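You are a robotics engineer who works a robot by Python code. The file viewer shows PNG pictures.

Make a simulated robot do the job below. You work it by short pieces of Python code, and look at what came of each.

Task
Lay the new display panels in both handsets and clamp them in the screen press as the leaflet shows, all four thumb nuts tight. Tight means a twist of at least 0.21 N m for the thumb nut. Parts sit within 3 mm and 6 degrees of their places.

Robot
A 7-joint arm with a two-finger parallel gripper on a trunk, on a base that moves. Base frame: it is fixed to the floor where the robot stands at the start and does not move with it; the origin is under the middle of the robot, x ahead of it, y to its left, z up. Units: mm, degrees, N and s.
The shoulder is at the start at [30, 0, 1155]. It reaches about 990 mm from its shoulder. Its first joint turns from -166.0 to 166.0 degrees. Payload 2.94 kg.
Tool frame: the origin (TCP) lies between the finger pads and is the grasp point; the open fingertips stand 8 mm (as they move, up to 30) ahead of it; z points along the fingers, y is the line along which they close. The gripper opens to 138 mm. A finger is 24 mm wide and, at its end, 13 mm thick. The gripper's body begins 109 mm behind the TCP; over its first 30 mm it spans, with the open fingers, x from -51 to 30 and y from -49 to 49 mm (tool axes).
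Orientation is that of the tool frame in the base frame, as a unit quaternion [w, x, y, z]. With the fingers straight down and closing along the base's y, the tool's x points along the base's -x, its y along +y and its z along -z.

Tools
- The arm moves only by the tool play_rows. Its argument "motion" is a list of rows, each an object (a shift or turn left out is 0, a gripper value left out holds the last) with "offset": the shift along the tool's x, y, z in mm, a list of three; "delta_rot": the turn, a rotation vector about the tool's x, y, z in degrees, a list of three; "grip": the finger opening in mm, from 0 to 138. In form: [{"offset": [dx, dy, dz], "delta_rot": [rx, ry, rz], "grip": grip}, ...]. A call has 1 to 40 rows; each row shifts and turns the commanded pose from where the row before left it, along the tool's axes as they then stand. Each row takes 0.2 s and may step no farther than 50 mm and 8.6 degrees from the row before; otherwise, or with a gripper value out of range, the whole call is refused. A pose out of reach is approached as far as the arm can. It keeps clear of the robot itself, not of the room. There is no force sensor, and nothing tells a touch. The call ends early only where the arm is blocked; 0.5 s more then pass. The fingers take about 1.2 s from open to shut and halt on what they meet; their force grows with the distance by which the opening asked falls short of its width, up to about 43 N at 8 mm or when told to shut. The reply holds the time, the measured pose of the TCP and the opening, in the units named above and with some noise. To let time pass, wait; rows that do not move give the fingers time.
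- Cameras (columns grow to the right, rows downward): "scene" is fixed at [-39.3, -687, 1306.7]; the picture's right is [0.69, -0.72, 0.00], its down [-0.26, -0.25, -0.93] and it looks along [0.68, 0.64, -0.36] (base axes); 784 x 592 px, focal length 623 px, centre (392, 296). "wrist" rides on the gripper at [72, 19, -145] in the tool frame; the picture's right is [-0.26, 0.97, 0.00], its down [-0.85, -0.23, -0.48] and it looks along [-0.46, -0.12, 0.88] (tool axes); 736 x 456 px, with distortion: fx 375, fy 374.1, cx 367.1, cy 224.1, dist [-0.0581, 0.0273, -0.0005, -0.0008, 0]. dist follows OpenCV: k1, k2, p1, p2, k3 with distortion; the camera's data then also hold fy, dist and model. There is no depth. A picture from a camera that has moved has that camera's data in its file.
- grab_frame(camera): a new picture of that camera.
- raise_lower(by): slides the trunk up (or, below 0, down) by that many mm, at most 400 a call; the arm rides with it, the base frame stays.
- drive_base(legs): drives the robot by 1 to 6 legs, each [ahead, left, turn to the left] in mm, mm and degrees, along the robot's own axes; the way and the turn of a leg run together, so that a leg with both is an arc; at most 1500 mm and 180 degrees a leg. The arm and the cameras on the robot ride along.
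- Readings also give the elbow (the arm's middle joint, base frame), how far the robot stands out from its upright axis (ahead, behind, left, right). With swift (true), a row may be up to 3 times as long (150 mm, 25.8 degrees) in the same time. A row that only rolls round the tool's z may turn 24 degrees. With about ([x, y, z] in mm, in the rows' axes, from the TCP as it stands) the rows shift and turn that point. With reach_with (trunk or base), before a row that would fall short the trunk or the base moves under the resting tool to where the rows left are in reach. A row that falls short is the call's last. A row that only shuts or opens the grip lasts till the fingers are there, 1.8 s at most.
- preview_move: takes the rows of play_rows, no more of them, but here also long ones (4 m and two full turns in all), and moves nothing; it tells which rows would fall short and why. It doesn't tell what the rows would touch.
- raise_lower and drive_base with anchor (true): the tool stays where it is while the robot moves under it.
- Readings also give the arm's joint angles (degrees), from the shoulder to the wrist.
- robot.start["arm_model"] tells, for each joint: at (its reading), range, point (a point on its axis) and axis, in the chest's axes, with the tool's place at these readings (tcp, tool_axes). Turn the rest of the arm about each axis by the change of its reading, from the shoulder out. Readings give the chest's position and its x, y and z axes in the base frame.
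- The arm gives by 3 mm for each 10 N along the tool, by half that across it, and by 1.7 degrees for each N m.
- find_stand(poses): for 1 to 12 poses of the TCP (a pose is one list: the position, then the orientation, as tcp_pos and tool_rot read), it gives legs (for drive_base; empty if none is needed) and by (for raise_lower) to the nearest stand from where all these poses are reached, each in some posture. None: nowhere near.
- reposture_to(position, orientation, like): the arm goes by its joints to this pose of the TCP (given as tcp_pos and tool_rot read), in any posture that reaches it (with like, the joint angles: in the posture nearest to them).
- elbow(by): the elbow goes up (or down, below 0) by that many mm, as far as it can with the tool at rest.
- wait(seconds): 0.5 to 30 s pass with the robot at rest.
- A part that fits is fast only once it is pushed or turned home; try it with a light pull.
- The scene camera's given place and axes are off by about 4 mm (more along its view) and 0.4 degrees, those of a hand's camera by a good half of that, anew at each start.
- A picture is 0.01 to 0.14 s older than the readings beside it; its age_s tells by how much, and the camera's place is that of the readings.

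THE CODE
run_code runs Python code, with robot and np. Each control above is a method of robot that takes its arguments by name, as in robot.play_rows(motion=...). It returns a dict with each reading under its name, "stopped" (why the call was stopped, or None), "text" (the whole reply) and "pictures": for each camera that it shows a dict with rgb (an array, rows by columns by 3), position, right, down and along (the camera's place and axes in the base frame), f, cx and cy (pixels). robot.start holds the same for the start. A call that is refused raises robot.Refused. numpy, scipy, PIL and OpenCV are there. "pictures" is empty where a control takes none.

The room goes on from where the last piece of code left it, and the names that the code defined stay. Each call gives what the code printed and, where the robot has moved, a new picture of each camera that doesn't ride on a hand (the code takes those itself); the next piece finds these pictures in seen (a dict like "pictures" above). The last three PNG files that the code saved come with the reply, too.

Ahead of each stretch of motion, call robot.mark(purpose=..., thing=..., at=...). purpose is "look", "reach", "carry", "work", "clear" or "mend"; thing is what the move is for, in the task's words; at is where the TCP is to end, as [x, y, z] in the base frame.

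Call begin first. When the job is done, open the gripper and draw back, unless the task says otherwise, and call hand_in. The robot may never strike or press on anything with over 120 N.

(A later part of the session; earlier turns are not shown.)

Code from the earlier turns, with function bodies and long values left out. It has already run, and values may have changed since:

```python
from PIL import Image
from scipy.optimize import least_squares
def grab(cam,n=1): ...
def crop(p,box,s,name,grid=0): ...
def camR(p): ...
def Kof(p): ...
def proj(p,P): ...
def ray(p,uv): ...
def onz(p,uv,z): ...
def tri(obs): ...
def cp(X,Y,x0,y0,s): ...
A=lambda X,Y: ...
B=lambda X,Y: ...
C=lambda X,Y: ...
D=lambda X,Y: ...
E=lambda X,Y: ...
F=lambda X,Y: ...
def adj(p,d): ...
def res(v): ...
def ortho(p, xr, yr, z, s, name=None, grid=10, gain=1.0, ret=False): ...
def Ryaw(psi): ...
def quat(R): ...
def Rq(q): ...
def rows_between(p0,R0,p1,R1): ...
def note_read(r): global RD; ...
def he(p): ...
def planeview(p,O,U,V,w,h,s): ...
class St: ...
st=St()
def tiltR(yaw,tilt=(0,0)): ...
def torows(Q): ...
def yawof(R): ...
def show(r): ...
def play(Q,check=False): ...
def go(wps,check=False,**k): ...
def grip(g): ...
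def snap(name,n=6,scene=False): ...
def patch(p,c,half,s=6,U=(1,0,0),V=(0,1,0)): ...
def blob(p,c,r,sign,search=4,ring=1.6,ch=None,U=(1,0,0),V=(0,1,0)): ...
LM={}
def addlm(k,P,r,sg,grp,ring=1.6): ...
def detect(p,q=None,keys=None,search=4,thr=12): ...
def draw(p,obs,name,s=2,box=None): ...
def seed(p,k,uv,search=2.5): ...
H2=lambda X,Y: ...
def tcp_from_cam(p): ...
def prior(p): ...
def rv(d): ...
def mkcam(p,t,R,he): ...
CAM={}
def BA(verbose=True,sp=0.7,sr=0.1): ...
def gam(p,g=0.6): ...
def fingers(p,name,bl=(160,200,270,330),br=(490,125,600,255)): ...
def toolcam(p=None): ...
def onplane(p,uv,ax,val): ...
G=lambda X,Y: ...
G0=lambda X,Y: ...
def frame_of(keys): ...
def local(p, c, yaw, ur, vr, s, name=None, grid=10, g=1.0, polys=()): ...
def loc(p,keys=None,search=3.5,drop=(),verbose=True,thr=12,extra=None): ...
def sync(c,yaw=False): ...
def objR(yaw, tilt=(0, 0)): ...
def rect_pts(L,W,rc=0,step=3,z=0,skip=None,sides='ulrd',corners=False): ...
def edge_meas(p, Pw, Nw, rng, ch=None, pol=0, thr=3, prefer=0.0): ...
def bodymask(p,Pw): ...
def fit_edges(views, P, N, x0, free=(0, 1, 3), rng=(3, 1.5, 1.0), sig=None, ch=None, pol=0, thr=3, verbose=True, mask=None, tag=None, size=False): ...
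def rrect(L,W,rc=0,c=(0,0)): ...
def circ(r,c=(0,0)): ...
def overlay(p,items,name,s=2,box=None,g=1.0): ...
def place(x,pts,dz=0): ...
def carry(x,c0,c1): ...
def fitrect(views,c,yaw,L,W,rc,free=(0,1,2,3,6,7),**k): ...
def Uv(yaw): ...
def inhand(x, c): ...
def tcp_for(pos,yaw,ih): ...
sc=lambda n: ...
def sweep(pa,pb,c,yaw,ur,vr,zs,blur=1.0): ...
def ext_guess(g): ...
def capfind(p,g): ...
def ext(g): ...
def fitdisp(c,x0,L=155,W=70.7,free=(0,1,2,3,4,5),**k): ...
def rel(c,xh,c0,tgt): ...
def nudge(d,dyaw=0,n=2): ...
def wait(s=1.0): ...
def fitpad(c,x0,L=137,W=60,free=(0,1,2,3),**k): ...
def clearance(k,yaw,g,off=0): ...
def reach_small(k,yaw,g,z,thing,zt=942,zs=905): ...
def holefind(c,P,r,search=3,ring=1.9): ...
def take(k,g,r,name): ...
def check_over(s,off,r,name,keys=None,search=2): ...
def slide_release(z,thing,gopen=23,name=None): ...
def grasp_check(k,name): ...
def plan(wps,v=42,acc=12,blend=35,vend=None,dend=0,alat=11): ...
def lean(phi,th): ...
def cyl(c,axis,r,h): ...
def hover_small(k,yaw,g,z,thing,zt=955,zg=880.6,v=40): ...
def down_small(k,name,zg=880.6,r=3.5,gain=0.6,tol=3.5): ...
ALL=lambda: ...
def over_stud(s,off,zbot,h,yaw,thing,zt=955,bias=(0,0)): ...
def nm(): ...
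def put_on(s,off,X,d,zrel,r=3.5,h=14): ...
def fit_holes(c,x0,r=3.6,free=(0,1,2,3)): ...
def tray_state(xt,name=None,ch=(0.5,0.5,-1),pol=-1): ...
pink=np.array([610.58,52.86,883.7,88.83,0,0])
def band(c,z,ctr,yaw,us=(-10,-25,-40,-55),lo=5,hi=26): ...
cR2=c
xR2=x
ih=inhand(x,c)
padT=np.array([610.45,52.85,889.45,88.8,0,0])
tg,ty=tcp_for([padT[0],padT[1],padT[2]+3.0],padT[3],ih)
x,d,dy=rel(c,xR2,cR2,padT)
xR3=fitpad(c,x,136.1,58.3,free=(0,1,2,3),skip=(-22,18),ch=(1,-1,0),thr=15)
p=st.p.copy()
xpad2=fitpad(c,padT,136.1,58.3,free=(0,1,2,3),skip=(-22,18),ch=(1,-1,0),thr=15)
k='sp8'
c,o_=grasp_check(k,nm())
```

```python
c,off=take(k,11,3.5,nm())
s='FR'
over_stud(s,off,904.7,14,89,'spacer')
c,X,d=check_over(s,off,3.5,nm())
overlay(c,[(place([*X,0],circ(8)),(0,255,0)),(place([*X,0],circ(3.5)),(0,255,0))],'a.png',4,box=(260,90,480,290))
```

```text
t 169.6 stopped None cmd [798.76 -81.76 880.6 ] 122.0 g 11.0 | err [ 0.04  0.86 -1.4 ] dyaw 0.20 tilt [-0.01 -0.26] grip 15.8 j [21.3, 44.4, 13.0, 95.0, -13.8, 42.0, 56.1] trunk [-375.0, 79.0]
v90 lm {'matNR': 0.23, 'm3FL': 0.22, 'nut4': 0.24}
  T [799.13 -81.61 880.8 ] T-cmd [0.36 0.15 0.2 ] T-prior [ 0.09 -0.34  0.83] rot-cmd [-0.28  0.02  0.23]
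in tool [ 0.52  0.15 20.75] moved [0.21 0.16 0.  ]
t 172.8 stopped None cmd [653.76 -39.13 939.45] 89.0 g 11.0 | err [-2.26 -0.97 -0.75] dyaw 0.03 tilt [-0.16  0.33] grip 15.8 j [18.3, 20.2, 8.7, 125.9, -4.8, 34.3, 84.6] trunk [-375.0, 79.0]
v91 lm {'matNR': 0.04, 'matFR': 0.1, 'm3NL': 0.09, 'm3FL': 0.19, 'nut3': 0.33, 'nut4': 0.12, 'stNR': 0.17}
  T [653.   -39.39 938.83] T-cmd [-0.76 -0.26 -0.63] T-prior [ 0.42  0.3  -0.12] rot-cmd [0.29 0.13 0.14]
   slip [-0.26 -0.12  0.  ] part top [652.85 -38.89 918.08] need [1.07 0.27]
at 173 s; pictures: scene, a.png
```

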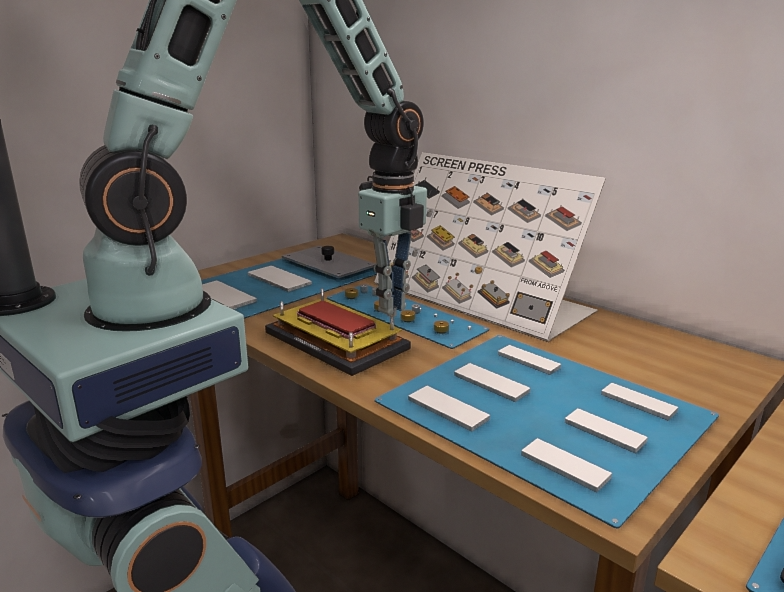

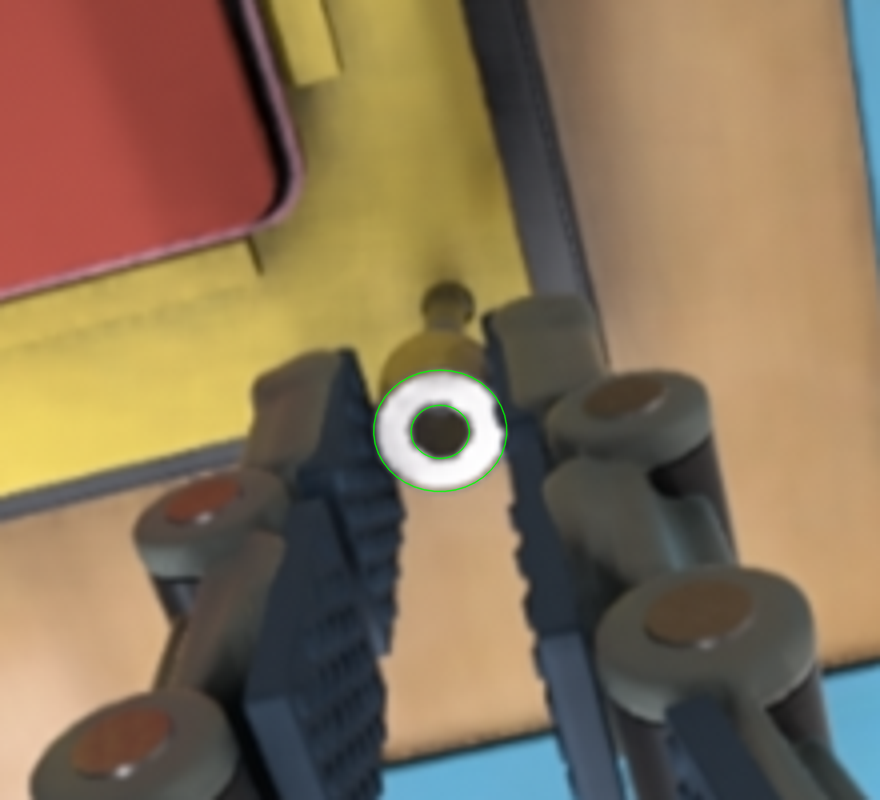

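```python
def show_sp(c,s,ztop=891.1,name='a.png'):
    P=LM['st'+s]['P']
    u=proj(c,P)[0].astype(int)
    overlay(c,[(place([P[0],P[1],ztop,0],circ(8)),(0,255,0)),(place([P[0],P[1],877.1,0],circ(8)),(0,255,255))],name,4,box=(u[0]-110,max(0,u[1]-110),u[0]+110,u[1]+70))
c=put_on(s,off,X,d,912.9)
show_sp(c,s)
```

```text
t 173.5 stopped None cmd [654.42 -38.96 939.4 ] 89.0 g 11.0 | err [-0.92 -0.34 -0.7 ] dyaw 0.03 tilt [-0.16  0.33] grip 15.8 j [18.2, 20.4, 8.6, 125.6, -4.8, 34.4, 84.7] trunk [-375.0, 79.0]
v92 lm {'matNR': 0.03, 'matFR': 0.1, 'm3NL': 0.1, 'm3FL': 0.28, 'nut3': 0.37, 'nut4': 0.04, 'stNR': 0.28}
  T [654.52 -39.41 938.78] T-cmd [ 0.1  -0.44 -0.62] T-prior [ 0.35 -0.27 -0.18] rot-cmd [0.28 0.13 0.14]
   slip [-0.26 -0.12  0.  ] part top [654.37 -38.9  918.03] need [-0.45  0.29]
t 174.7 stopped None cmd [654.14 -38.79 933.67] 89.0 g 11.0 | err [0.56 0.59 0.93] dyaw 0.19 tilt [-0.08  0.41] grip 15.8 j [17.9, 21.0, 8.5, 125.9, -5.0, 33.6, 84.9] trunk [-375.0, 79.0]
v93 lm {'matNR': 0.03, 'matFR': 0.25, 'm3NL': 0.05, 'm3FL': 0.2, 'nut3': 0.5, 'nut4': 0.14, 'stNR': 0.22}
  T [654.11 -38.61 933.88] T-cmd [-0.03  0.18  0.21] T-prior [-0.49 -0.11 -0.4 ] rot-cmd [0.3  0.12 0.17]
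   slip [-0.26 -0.1   0.  ] part top [653.97 -38.08 913.13] need [-0.05 -0.53]
t 176.0 stopped None cmd [654.14 -38.79 912.9 ] 89.0 g 11.0 | err [-1.34 -0.11 -1.4 ] dyaw 0.19 tilt [0.08 0.08] grip 15.7 j [16.7, 23.7, 7.4, 126.6, -6.0, 29.9, 86.0] trunk [-375.0, 79.0]
t 176.5 stopped None cmd [654.14 -38.79 912.9 ] 89.0 g 23.0 | err [-1.34 -0.01 -1.4 ] dyaw 0.19 tilt [ 0.16 -0.  ] grip 22.9 j [16.7, 23.7, 7.4, 126.6, -6.1, 29.9, 86.1] trunk [-375.0, 79.0]
v94 lm {'matNR': 0.13, 'matFR': 0.17, 'm3NL': 0.13, 'm3FL': 0.15, 'nut3': 0.71, 'nut4': 0.1, 'stNR': 0.11, 'stFR': 0.36}
  T [653.55 -38.34 912.79] T-cmd [-0.6   0.45 -0.11] T-prior [0.12 0.82 0.36] rot-cmd [-0.12 -0.02  0.16]
at 177 s; pictures: scene, a.png
```

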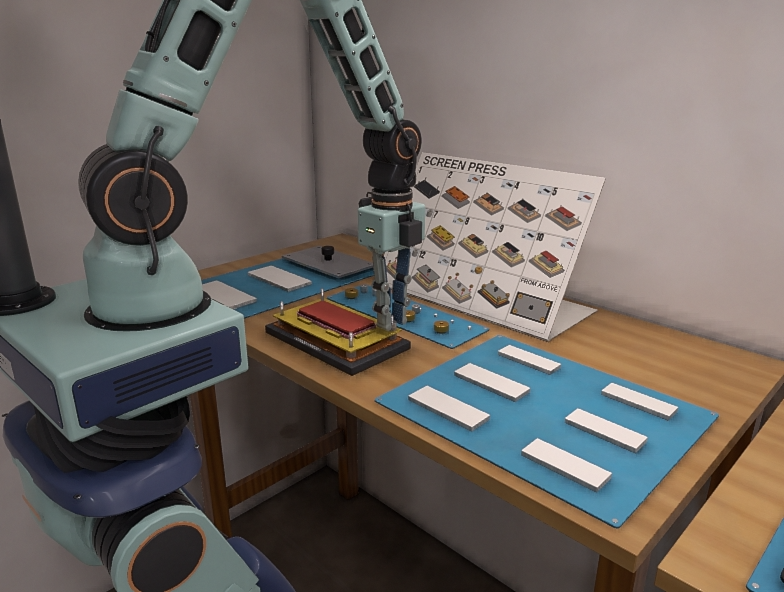

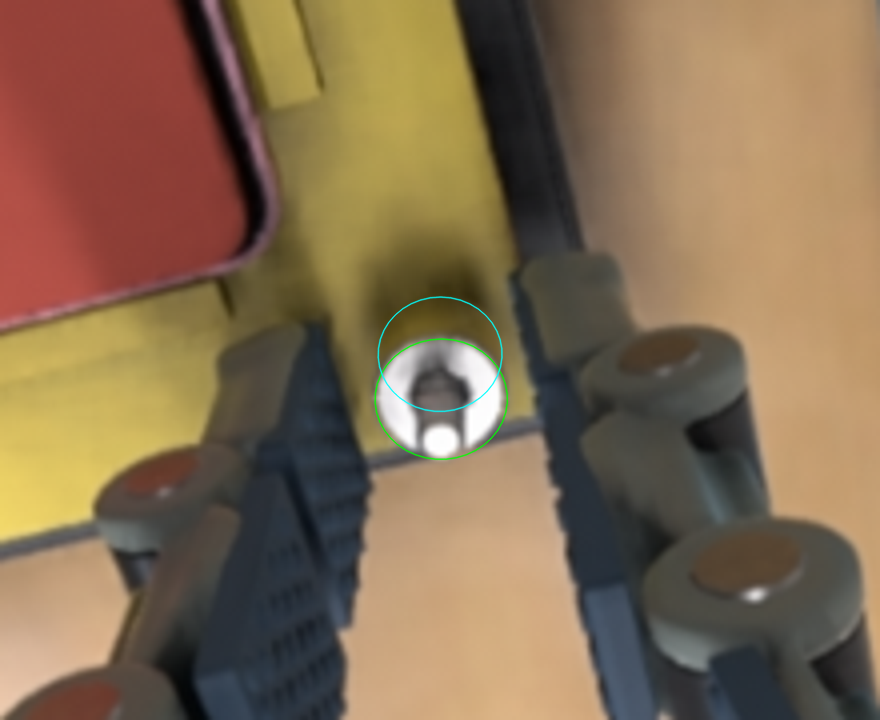

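```python
k='sp5'
hover_small(k,52,27,896,'spacer')
c=down_small(k,nm())
c,o_=grasp_check(k,nm())
Image.fromarray(c['rgb']).save('a.png')
assert abs(o_[0])<2 and abs(o_[1])<2 and 19.3<o_[2]<22
c,off=take(k,11,3.5,nm())
s='NR'
over_stud(s,off,904.7,14,89,'spacer')
c,X,d=check_over(s,off,3.5,nm())
overlay(c,[(place([*X,0],circ(8)),(0,255,0)),(place([*X,0],circ(3.5)),(0,255,0))],'b.png',4,box=(260,90,480,290))
```

```text
t 179.5 stopped None cmd [793.43  29.77 896.  ] 52.0 g 27.0 | err [-0.33  0.03 -0.1 ] dyaw -0.05 tilt [-0.1  -0.05] grip 26.7 j [0.3, 39.9, 0.5, 99.0, -0.3, 41.2, 128.1] trunk [-375.0, 79.0]
v95 lm {'matNL': 0.81, 'matNR': 1.41, 'matFR': 0.3, 'm3FL': 0.18, 'nut1': 0.31, 'nut2': 0.37, 'nut3': 1.18, 'sp5': 0.71, 'stFL': 0.8}
  T [792.58  29.21 896.39] T-cmd [-0.85 -0.56  0.39] T-prior [-0.39 -0.27  0.25] rot-cmd [ 0.22 -0.2   0.1 ]
sp5 seen [0.25 0.16 0.  ] offset [1.1  0.71]
t 180.6 stopped None cmd [794.09  30.2  880.6 ] 52.0 g 27.0 | err [-0.59 -1.1  -0.6 ] dyaw -0.05 tilt [-0.1  -0.05] grip 26.7 j [0.1, 41.7, 0.3, 98.9, -0.2, 39.5, 128.0] trunk [-375.0, 79.0]
v96 lm {'matNR': 0.43, 'matFR': 0.19, 'm3FL': 0.26, 'nut1': 0.13, 'nut2': 0.32, 'nut3': 1.29, 'nut4': 0.74, 'sp5': 0.61}
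  T [793.51  29.96 881.06] T-cmd [-0.58 -0.24  0.46] T-prior [-0.3   0.28  0.42] rot-cmd [0.23 0.13 0.16]
sp5 in tool [-0.24  0.15 21.01]
t 181.7 stopped None cmd [794.09  30.2  880.6 ] 52.0 g 11.0 | err [-0.59 -1.1  -0.5 ] dyaw -0.05 tilt [-0.1  -0.05] grip 14.9 j [0.2, 41.7, 0.3, 98.9, -0.2, 39.5, 128.0] trunk [-375.0, 79.0]
v97 lm {'matFR': 0.16, 'm3FL': 0.12, 'nut1': 0.11, 'nut2': 0.2}
  T [793.71  29.92 881.13] T-cmd [-0.39 -0.28  0.53] T-prior [-0.08  0.24  0.45] rot-cmd [0.25 0.16 0.16]
in tool [-0.2  -0.05 21.07] moved [0.05 0.11 0.  ]
t 185.0 stopped None cmd [561.99 -36.53 939.77] 89.0 g 11.0 | err [-0.29 -0.87  0.83] dyaw 0.03 tilt [-0.16 -0.16] grip 14.9 j [17.4, 9.7, 4.8, 141.9, -2.2, 28.6, 80.1] trunk [-375.0, 79.0]
v98 lm {'matNR': 0.01, 'nut4': 0.05, 'stFR': 0.08}
  T [563.2  -36.62 940.25] T-cmd [ 1.21 -0.09  0.48] T-prior [ 0.94 -0.04 -0.  ] rot-cmd [-0.14  0.28  0.07]
   slip [0.   0.09 0.  ] part top [563.05 -36.78 919.18] need [-1.12  0.05]
at 185 s; pictures: scene, a.png, b.png
```

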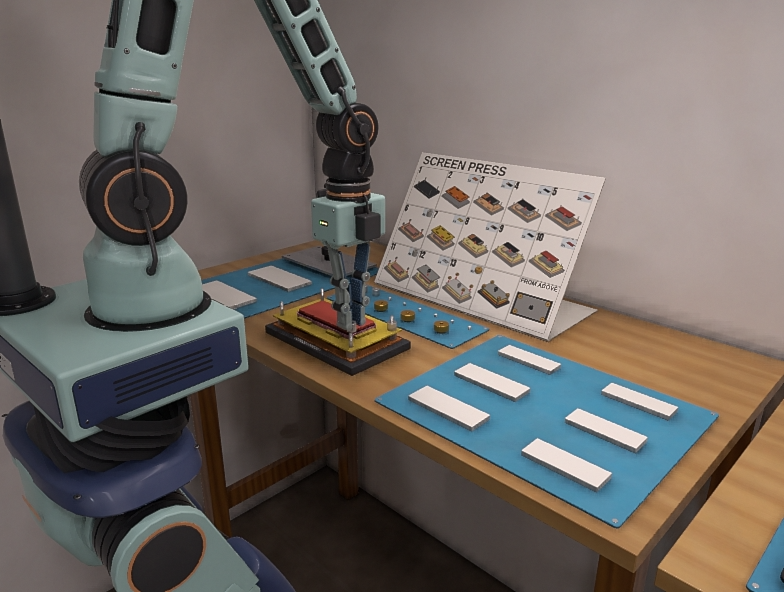

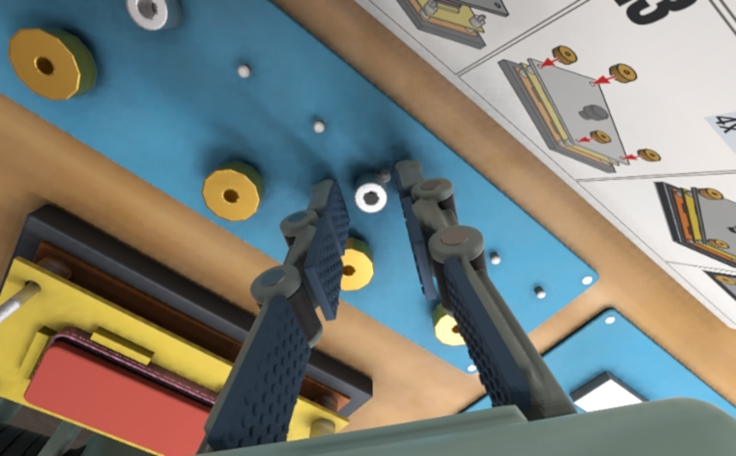

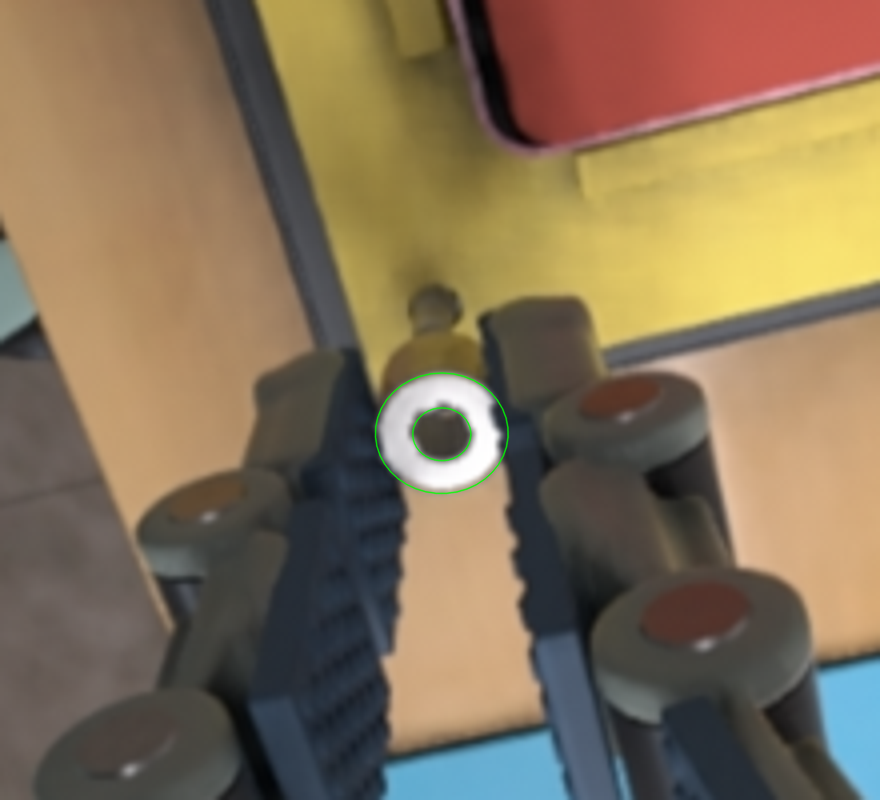

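```python
c=put_on(s,off,X,d,913.0)
show_sp(c,s)
ortho(CAM['v95'],(740,850),(60,230),860,6,'b.png')
```

```text
t 185.9 stopped None cmd [561.3  -36.5  938.95] 89.0 g 11.0 | err [ 0.   -0.2   0.05] dyaw 0.03 tilt [-0.16 -0.16] grip 14.9 j [17.4, 9.7, 4.8, 142.1, -2.2, 28.3, 80.1] trunk [-375.0, 79.0]
v99 lm {'matNR': 0.18, 'nut4': 0.05, 'stFR': 0.1}
  T [561.85 -36.57 939.3 ] T-cmd [ 0.55 -0.07  0.36] T-prior [ 0.47 -0.47  0.46] rot-cmd [-0.13  0.2   0.04]
   slip [0.01 0.11 0.  ] part top [561.73 -36.71 918.23] need [ 0.2  -0.02]
t 187.1 stopped None cmd [561.42 -36.51 933.01] 89.0 g 11.0 | err [ 0.68 -0.09 -0.41] dyaw 0.03 tilt [0.16 0.16] grip 14.9 j [17.8, 10.8, 4.8, 142.5, -1.6, 26.7, 79.3] trunk [-375.0, 79.0]
v100 lm {'matNR': 0.08, 'nut4': 0.02, 'stFR': 0.06}
  T [561.91 -35.97 932.79] T-cmd [ 0.49  0.54 -0.22] T-prior [ 0.08  0.28 -0.32] rot-cmd [ 0.2  -0.05  0.06]
   slip [0.01 0.1  0.  ] part top [561.88 -36.   911.72] need [ 0.05 -0.73]
t 188.4 stopped None cmd [561.42 -36.51 913.  ] 89.0 g 11.0 | err [-1.72  0.51  0.8 ] dyaw 0.03 tilt [0.24 0.08] grip 14.9 j [17.3, 14.1, 4.2, 143.2, -2.3, 22.5, 79.8] trunk [-375.0, 79.0]
t 188.9 stopped None cmd [561.42 -36.51 913.  ] 89.0 g 23.0 | err [-1.92  0.41  0.7 ] dyaw 0.03 tilt [0.16 0.16] grip 23.0 j [17.4, 14.2, 4.3, 143.1, -2.2, 22.7, 79.7] trunk [-375.0, 79.0]
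v101 lm {'matNR': 0.09, 'm3NL': 0.12, 'stNR': 0.12, 'stFR': 0.05}
  T [561.02 -36.62 913.63] T-cmd [-0.4  -0.11  0.63] T-prior [ 0.4  -0.45 -0.24] rot-cmd [ 0.19 -0.01  0.06]
at 189 s; pictures: scene, a.png, b.png
```

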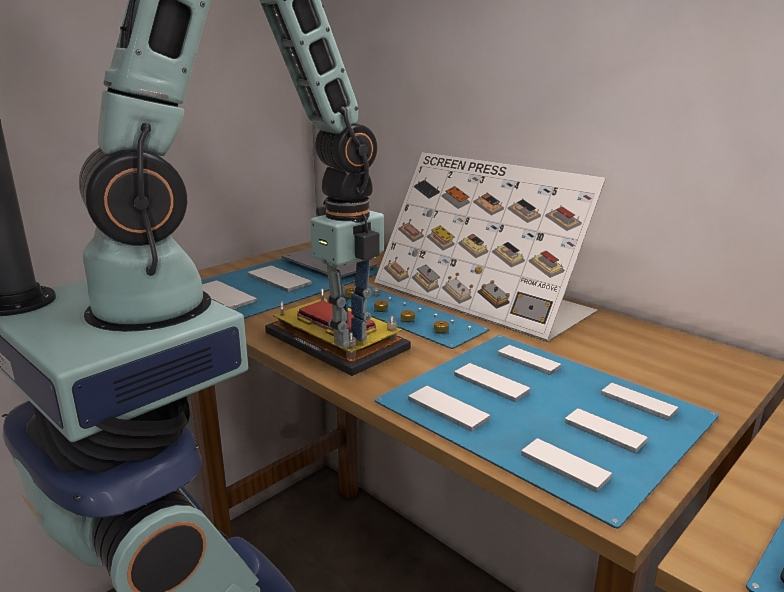

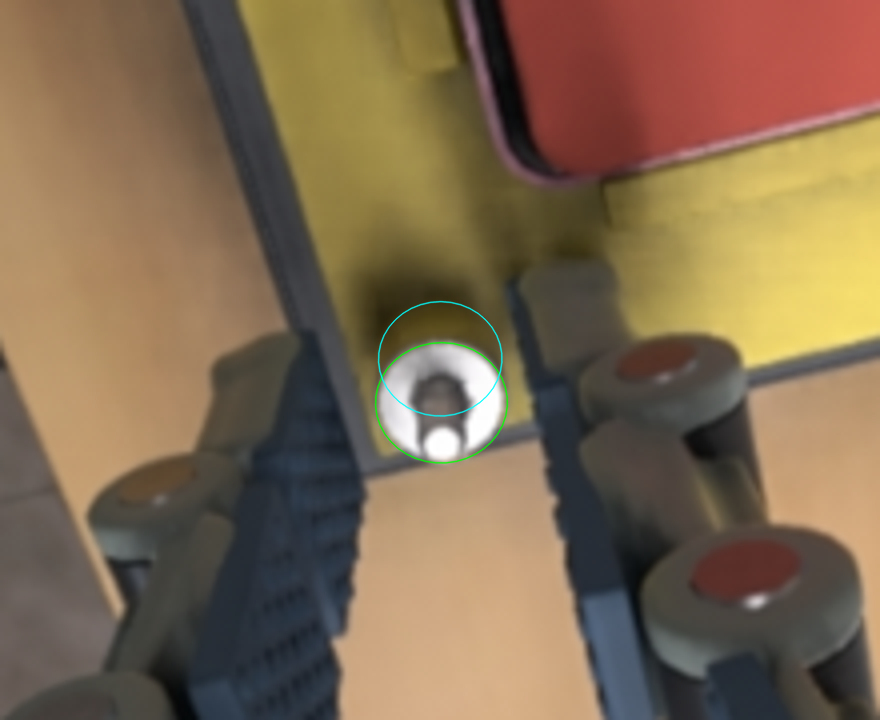

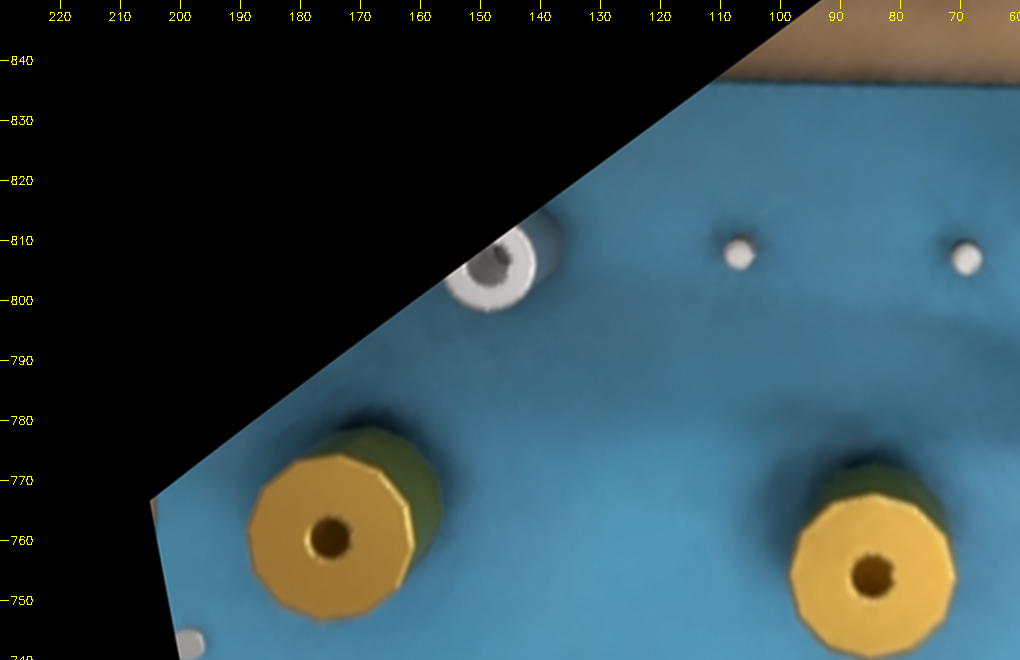

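```python
k='sp2'
hover_small(k,92,27,896,'spacer')
c=loc(snap(nm(),6),keys=ALL())
P=LM[k]['P']
b=blob(c,P,8,1,3,1.3,ch=(1,0,0)); print(b[2]-P if b else None)
b1=blob(c,LM['sp1']['P'],8,1,3,1.3,ch=(1,0,0)); print(b1[2]-LM['sp1']['P'] if b1 else None)
overlay(c,[(place([*P,0],circ(8)),(0,255,0)),(place([*LM['sp1']['P'],0],circ(8)),(0,255,0))],'a.png',2)
```

```text
t 192.5 stopped None cmd [806.03 148.28 896.  ] 92.0 g 27.0 | err [-2.23  0.22 -0.3 ] dyaw -0.22 tilt [-0.16  0.16] grip 27.0 j [-5.7, 43.4, 10.0, 92.9, -9.6, 44.7, 108.0] trunk [-375.0, 79.0]
v102 lm {'matNL': 0.45, 'matFL': 0.13, 'nut1': 0.62, 'nut3': 0.37, 'stFL': 0.32}
  T [805.13 148.25 895.25] T-cmd [-0.9  -0.03 -0.75] T-prior [-0.04 -0.19 -0.47] rot-cmd [ 0.07  0.12 -0.23]
[0.32 0.38 0.  ]
[0.51 0.29 0.  ]
at 193 s; pictures: scene, a.png
```

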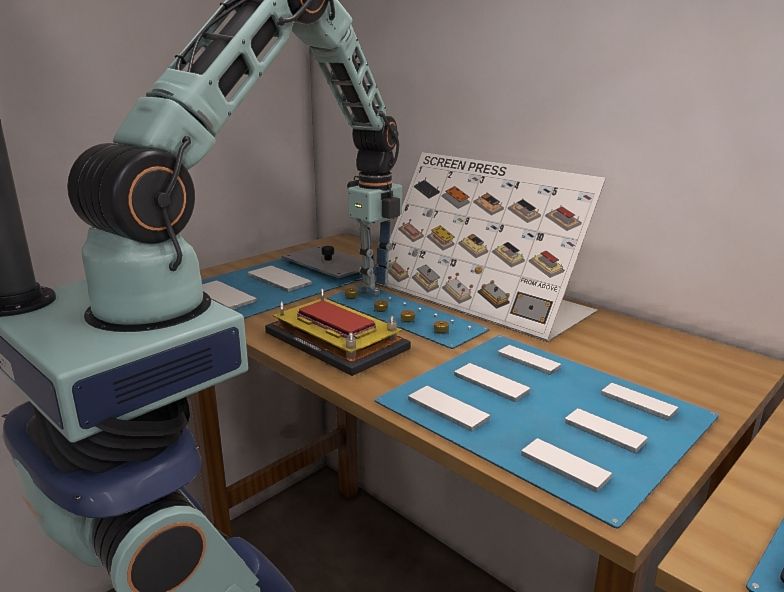

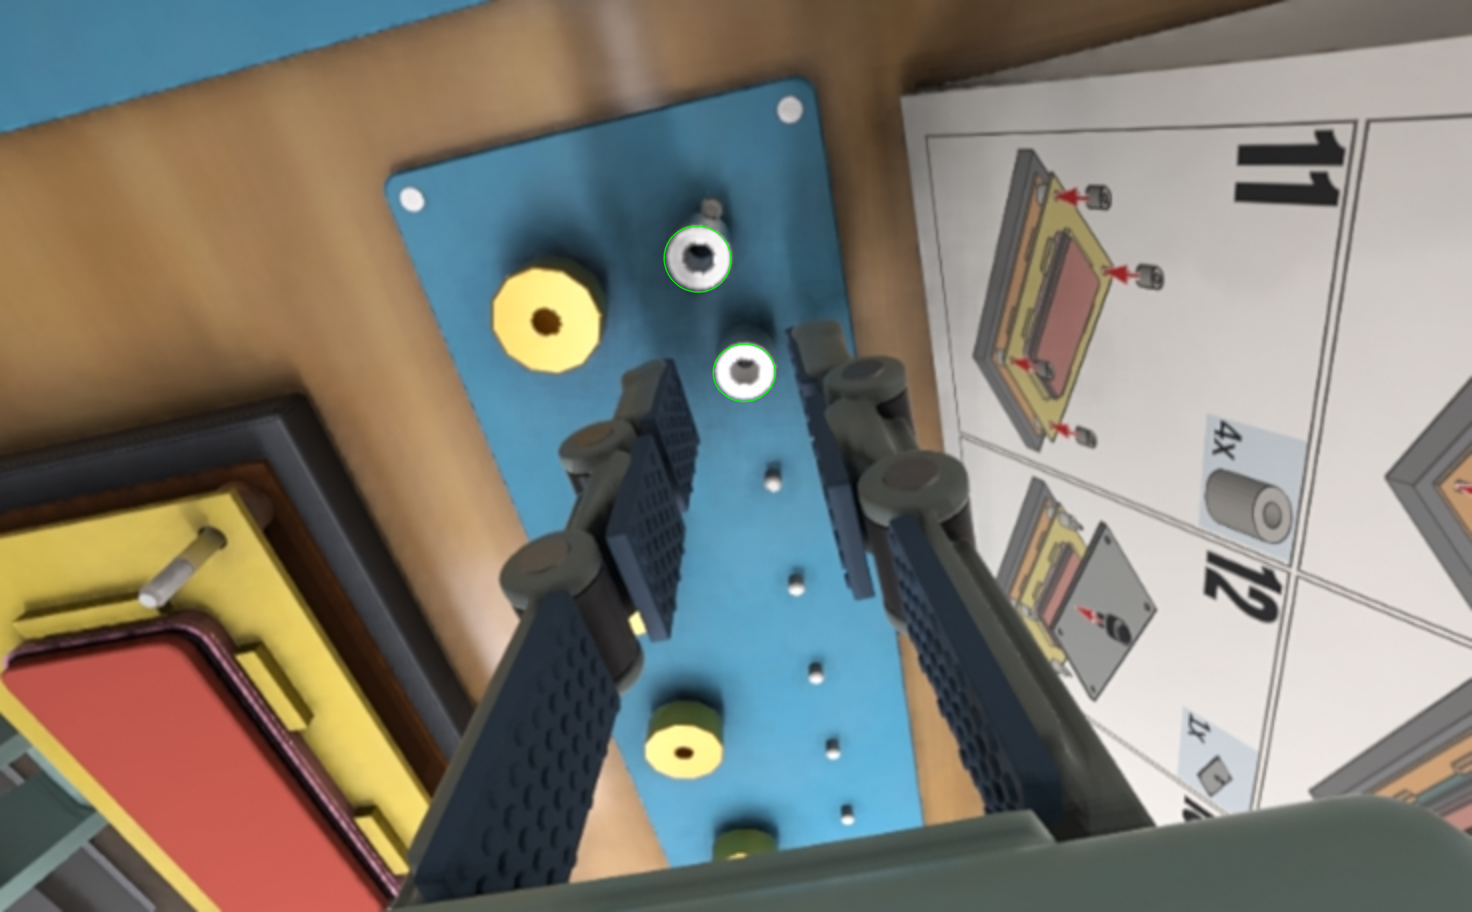

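```python
cS=c
LM['sp2']['P']=b[2].copy(); LM['sp1']['P']=b1[2].copy()
e=b[2][:2]-c['T'][:2]
go([dict(p=[st.p[0]+0.6*e[0],st.p[1]+0.6*e[1],880.8])],v=6,acc=5)
c,o_=grasp_check(k,nm()); cS2=c
assert abs(o_[0])<2 and abs(o_[1])<1.3 and 19.3<o_[2]<22
grip(11); LM[k]['gone']=True
c=loc(snap(nm(),6),keys=ALL()); bb=blob(c,LM[k]['P'],8,1,3,1.3,ch=(1,0,0)); off=c['TR'].T@(bb[2]-c['T']); print('in tool',off)
off[1]=np.clip(off[1],-0.15,0.15)
s='FL'
over_stud(s,off,904.7,14,89,'spacer')
c,X,d=check_over(s,off,3.5,nm())
overlay(c,[(place([*X,0],circ(8)),(0,255,0)),(place([*X,0],circ(3.5)),(0,255,0))],'b.png',4,box=(260,90,480,290))
crop(cS2,(300,40,440,220),6,'a.png',grid=10)
```

```text
t 193.6 stopped None cmd [806.76 148.53 880.8 ] 92.0 g 27.0 | err [-0.66 -1.13  0.2 ] dyaw -0.22 tilt [-0.16  0.16] grip 27.0 j [-6.0, 45.1, 9.6, 92.5, -9.7, 43.3, 108.0] trunk [-375.0, 79.0]
v103 lm {'matNL': 0.53, 'matFL': 0.24, 'nut1': 0.88, 'nut3': 0.5, 'stFL': 0.49}
  T [807.01 148.28 880.85] T-cmd [ 0.26 -0.25  0.05] T-prior [0.44 0.21 0.02] rot-cmd [ 0.12  0.13 -0.23]
sp2 in tool [ 0.36 -0.61 20.8 ]
t 194.7 stopped None cmd [806.76 148.53 880.8 ] 92.0 g 11.0 | err [-0.76 -1.13  0.4 ] dyaw -0.22 tilt [-0.16  0.16] grip 16.2 j [-6.0, 45.1, 9.6, 92.5, -9.7, 43.4, 108.0] trunk [-375.0, 79.0]
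v104 lm {'matNL': 0.53, 'matFL': 0.24, 'nut1': 0.88, 'nut3': 0.55, 'stFL': 0.49}
  T [806.96 148.36 880.97] T-cmd [ 0.21 -0.17  0.17] T-prior [0.45 0.26 0.04] rot-cmd [ 0.11  0.13 -0.24]
in tool [ 0.2  -0.01 20.92]
t 197.8 stopped None cmd [657.36 141.22 939.62] 89.0 g 11.0 | err [-0.66  0.38  0.38] dyaw 0.03 tilt [-0.16  0.  ] grip 16.2 j [-6.9, 21.7, 11.0, 123.1, -6.8, 35.9, 113.6] trunk [-375.0, 79.0]
v105 lm {'matFR': 0.15, 'm2NR': 0.57, 'm3NL': 0.12, 'm3FL': 0.26, 'nut1': 0.57, 'nut2': 0.35, 'nut3': 0.15, 'nut4': 0.22, 'stNL': 0.49, 'stNR': 0.22, 'stFR': 0.32}
  T [657.66 140.57 941.07] T-cmd [ 0.3  -0.65  1.45] T-prior [ 0.03 -0.37  0.8 ] rot-cmd [ 0.04  0.19 -0.02]
   slip [-0.07 -0.08  0.  ] part top [657.52 140.71 920.15] need [-0.16  0.71]
at 198 s; pictures: scene, b.png, a.png
```

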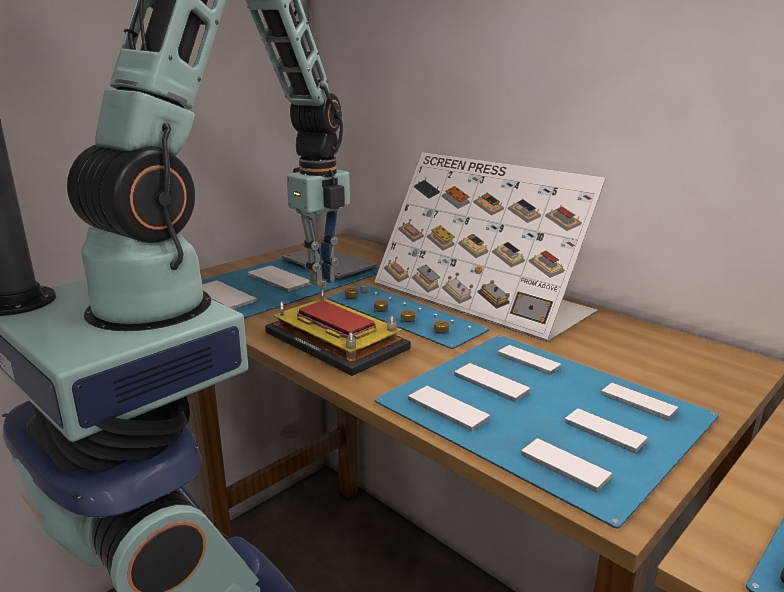

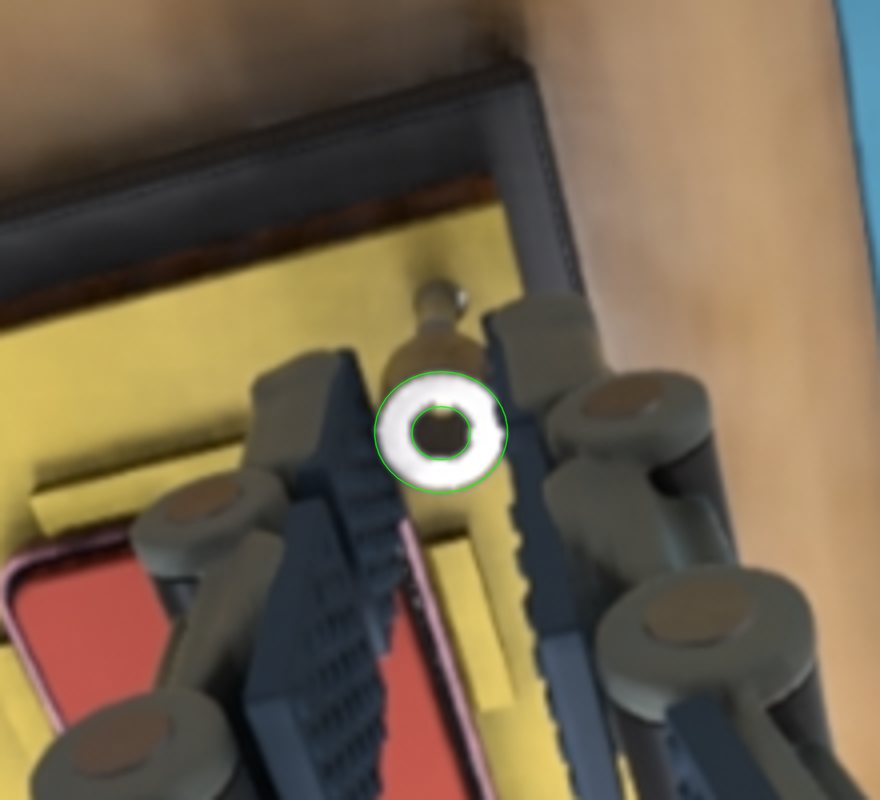

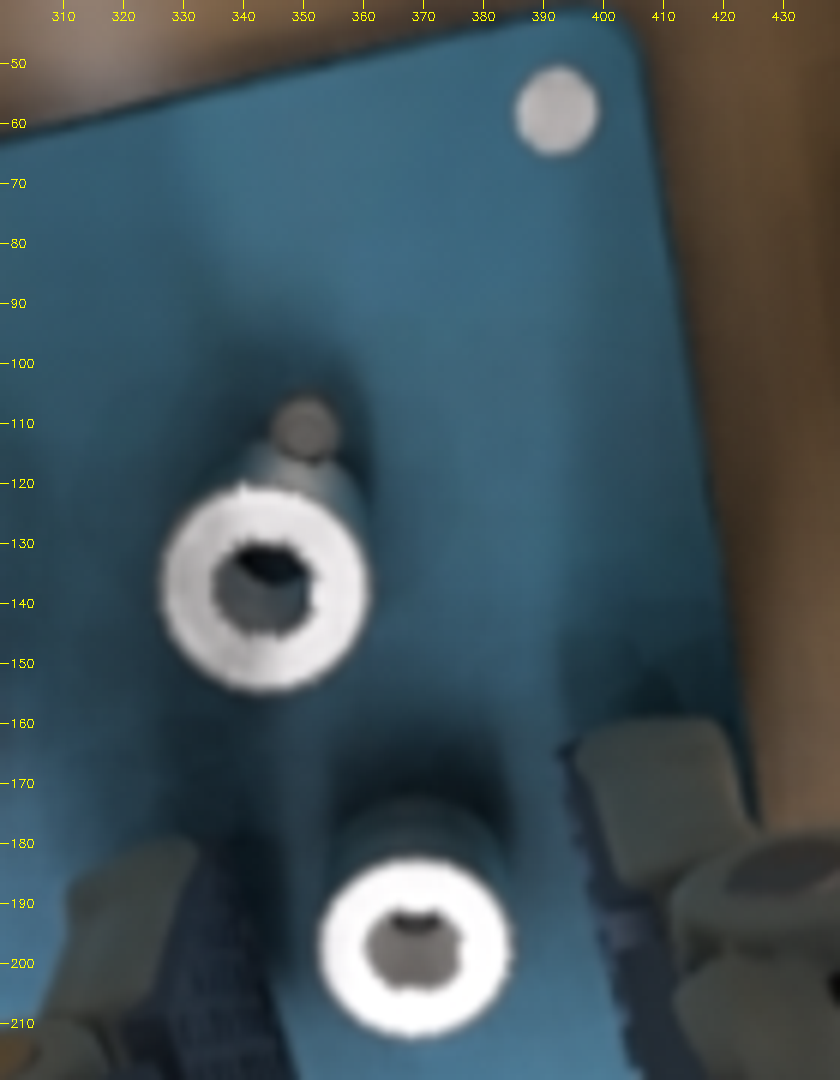

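```python
c=put_on(s,off,X,d,912.6)
show_sp(c,s)
for yy_ in (108.5,68.5):
    obs_=[]
    for v in ('v95','v96','v102','v103','v105','v86'):
        bb=blob(CAM[v],[806,yy_,852],2.5,1,6,1.8,ch=(1,0,0))
        if bb: obs_.append((CAM[v],bb[0]))
    o_=least_squares(lambda X:np.concatenate([proj(cc,X)[0]-u for cc,u in obs_]),[806,yy_,852.]); print(len(obs_),o_.x,o_.fun)
print(onz(cS2,np.array([[350.5,111]]),o_.x[2]),LM['sp1']['P'])
print([(y,round(float(clearance('sp1',y,27)),1),round(float(clearance('sp1',y,23)),1)) for y in range(20,181,10)])
```

```text
t 199.1 stopped None cmd [657.26 141.65 931.77] 89.0 g 11.0 | err [-0.36 -0.95 -0.67] dyaw 0.03 tilt [-0.16  0.  ] grip 16.2 j [-7.2, 22.8, 10.6, 123.4, -7.1, 34.6, 113.8] trunk [-375.0, 79.0]
v106 lm {'matFR': 0.2, 'm2NR': 0.63, 'm3FL': 0.1, 'nut1': 0.6, 'nut2': 0.44, 'nut3': 0.22, 'nut4': 0.23, 'stNL': 0.49, 'stNR': 0.42, 'stFR': 0.25}
  T [657.54 140.5  932.57] T-cmd [ 0.28 -1.15  0.8 ] T-prior [ 0.45 -0.18  0.52] rot-cmd [ 0.05  0.24 -0.01]
   slip [-0.07 -0.04  0.  ] part top [657.38 140.68 911.65] need [-0.03  0.74]
t 200.1 stopped None cmd [657.26 141.65 912.6 ] 89.0 g 11.0 | err [-0.86 -0.25 -1.4 ] dyaw 0.03 tilt [-0.16  0.  ] grip 16.2 j [-8.2, 25.5, 9.8, 123.7, -7.9, 31.6, 114.7] trunk [-375.0, 79.0]
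t 200.7 stopped None cmd [657.26 141.65 912.6 ] 89.0 g 23.0 | err [-0.96 -0.25 -1.4 ] dyaw 0.03 tilt [-0.16  0.  ] grip 23.3 j [-8.1, 25.5, 9.8, 123.8, -7.9, 31.5, 114.7] trunk [-375.0, 79.0]
v107 lm {'matFR': 0.12, 'm2NR': 0.5, 'nut1': 0.61, 'nut2': 0.49, 'nut3': 0.09, 'nut4': 0.17, 'stNL': 0.61, 'stFL': 0.28}
  T [657.41 141.81 912.62] T-cmd [0.15 0.16 0.02] T-prior [0.43 0.27 0.28] rot-cmd [-0.03  0.31 -0.06]
5 [805.52 108.4  851.52] [-0.06 -0.08  0.12 -0.17 -0.11  0.07 -0.1   0.12 -0.07  0.01]
6 [804.71  68.45 851.42] [ 0.25  0.14  0.17  0.1  -0.05 -0.08 -0.18  0.07 -0.23 -0.13  0.17 -0.33]
[[807.41 188.84 851.42]] [802.31 179.86 860.04]
[(20, 14.4, 14.1), (30, 11.9, 11.9), (40, 8.7, 8.7), (50, 4.4, 4.6), (60, 0.3, 1.2), (70, -2.1, -0.5), (80, -1.9, 0.1), (90, -0.2, 1.8), (100, 0.2, 2.2), (110, -0.6, 1.4), (120, -2.2, -0.3), (130, -1.6, -0.2), (140, 1.4, 2.1), (150, 5.7, 5.7), (160, 9.7, 9.7), (170, 12.6, 12.6), (180, 15.2, 14.8)]
at 201 s; pictures: scene, a.png
```

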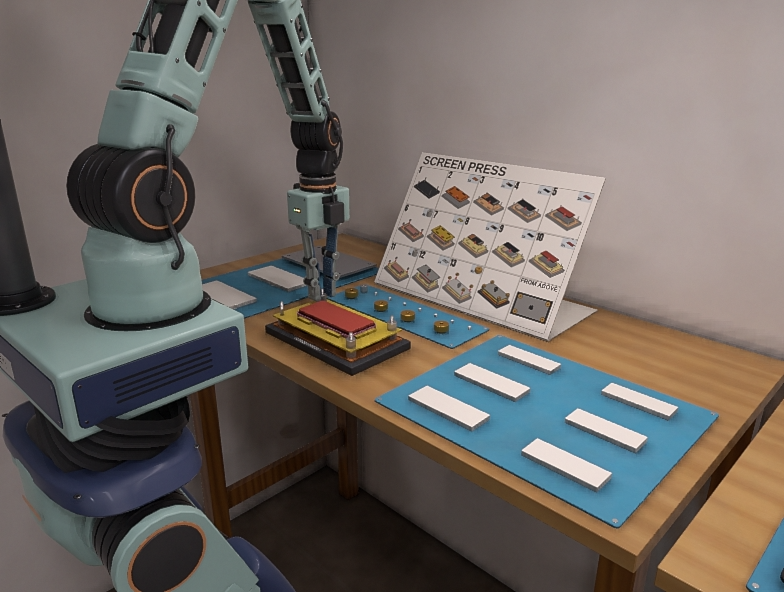

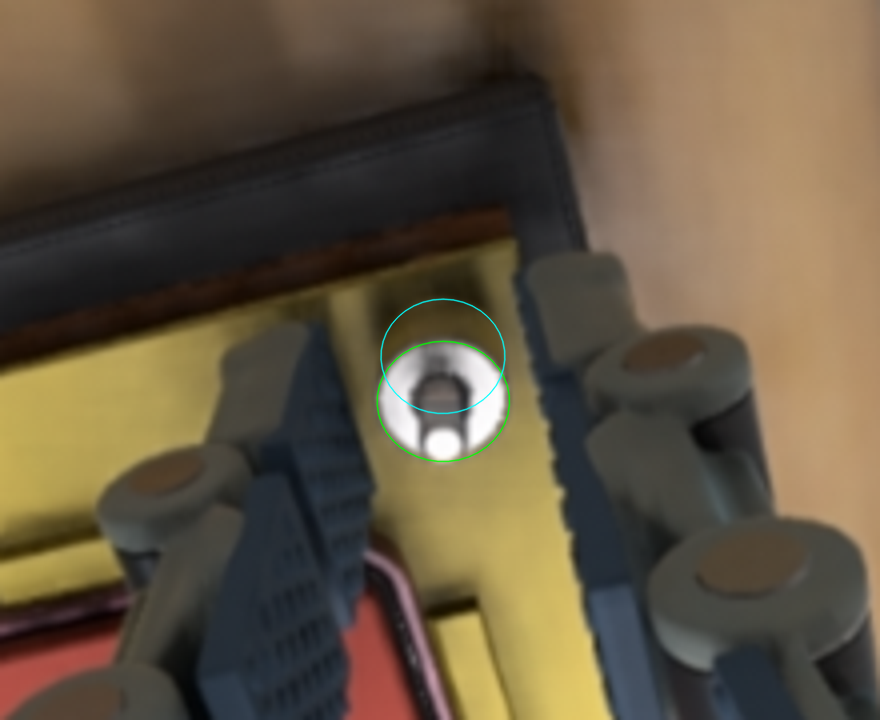

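```python
k='sp1'
hover_small(k,42,27,896,'spacer')
c=down_small(k,nm(),zg=880.9)
c,o_=grasp_check(k,nm())
Image.fromarray(c['rgb']).save('a.png')
assert abs(o_[0])<2 and abs(o_[1])<1.6 and 19.3<o_[2]<22.2
c,off=take(k,11,3.5,nm())
s='NL'
over_stud(s,off,904.7,14,89,'spacer')
c,X,d=check_over(s,off,3.5,nm())
overlay(c,[(place([*X,0],circ(8)),(0,255,0)),(place([*X,0],circ(3.5)),(0,255,0))],'b.png',4,box=(260,90,480,290))
```

```text
t 204.1 stopped None cmd [802.31 179.86 896.  ] 42.0 g 27.0 | err [ 0.89  1.54 -1.1 ] dyaw -0.06 tilt [-0.4   0.09] grip 27.4 j [-16.8, 43.7, -0.9, 91.3, 0.9, 45.3, 153.4] trunk [-375.0, 79.0]
v108 lm {'matNL': 0.49, 'matNR': 0.36, 'm2NR': 0.45, 'matFL': 0.24, 'nut1': 1.81, 'nut3': 0.34, 'nut4': 0.26, 'lNR': 0.18}
  T [803.   180.09 896.71] T-cmd [0.7  0.23 0.71] T-prior [-0.06 -0.52  1.  ] rot-cmd [ 0.11  0.36 -0.09]
sp1 seen [ 0.01 -0.02  0.  ] offset [-0.68 -0.25]
t 205.2 stopped None cmd [801.9 179.7 880.9] 42.0 g 27.0 | err [-1.4  0.4 -0.2] dyaw -0.06 tilt [-0.4   0.09] grip 27.4 j [-16.8, 45.2, -1.0, 91.5, 1.1, 43.5, 153.2] trunk [-375.0, 79.0]
v109 lm {'matNL': 0.48, 'm2NR': 0.29, 'matFL': 0.23, 'nut1': 1.95, 'nut3': 0.08, 'nut4': 0.16, 'lNR': 0.11}
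  T [802.66 179.77 881.44] T-cmd [0.76 0.07 0.54] T-prior [ 0.9  -0.36  0.57] rot-cmd [ 0.06  0.31 -0.08]
sp1 in tool [-0.14 -0.2  21.4 ]
t 206.3 stopped None cmd [801.9 179.7 880.9] 42.0 g 11.0 | err [-1.5  0.4 -0.4] dyaw -0.06 tilt [-0.4   0.09] grip 15.9 j [-16.8, 45.3, -1.0, 91.5, 1.1, 43.5, 153.3] trunk [-375.0, 79.0]
v110 lm {'matNL': 0.45, 'm2NR': 0.4, 'matFL': 0.09, 'nut3': 0.13, 'nut4': 0.2, 'lNR': 0.22}
  T [802.55 179.78 881.21] T-cmd [0.65 0.08 0.31] T-prior [ 0.86 -0.35  0.44] rot-cmd [ 0.04  0.31 -0.07]
in tool [-0.07 -0.14 21.16] moved [-0.02  0.    0.  ]
t 209.9 stopped None cmd [565.62 143.23 939.86] 89.0 g 11.0 | err [-1.22  0.47 -0.96] dyaw -0.13 tilt [0.24 0.08] grip 15.9 j [-12.9, 11.8, 9.5, 139.2, -4.0, 29.0, 116.8] trunk [-375.0, 79.0]
v111 lm {'matNR': 0.12, 'matFR': 0.17, 'm3FL': 0.08, 'nut1': 0.1, 'nut2': 0.4, 'nut3': 0.16, 'nut4': 0.27, 'stNR': 0.22, 'stFL': 0.27, 'stFR': 0.18}
  T [565.63 143.36 939.68] T-cmd [ 0.    0.14 -0.18] T-prior [ 0.68  0.13 -0.03] rot-cmd [ 0.06 -0.14 -0.2 ]
   slip [ 0.08 -0.    0.  ] part top [565.62 143.32 918.52] need [-0.14 -0.16]
at 210 s; pictures: scene, a.png, b.png
```

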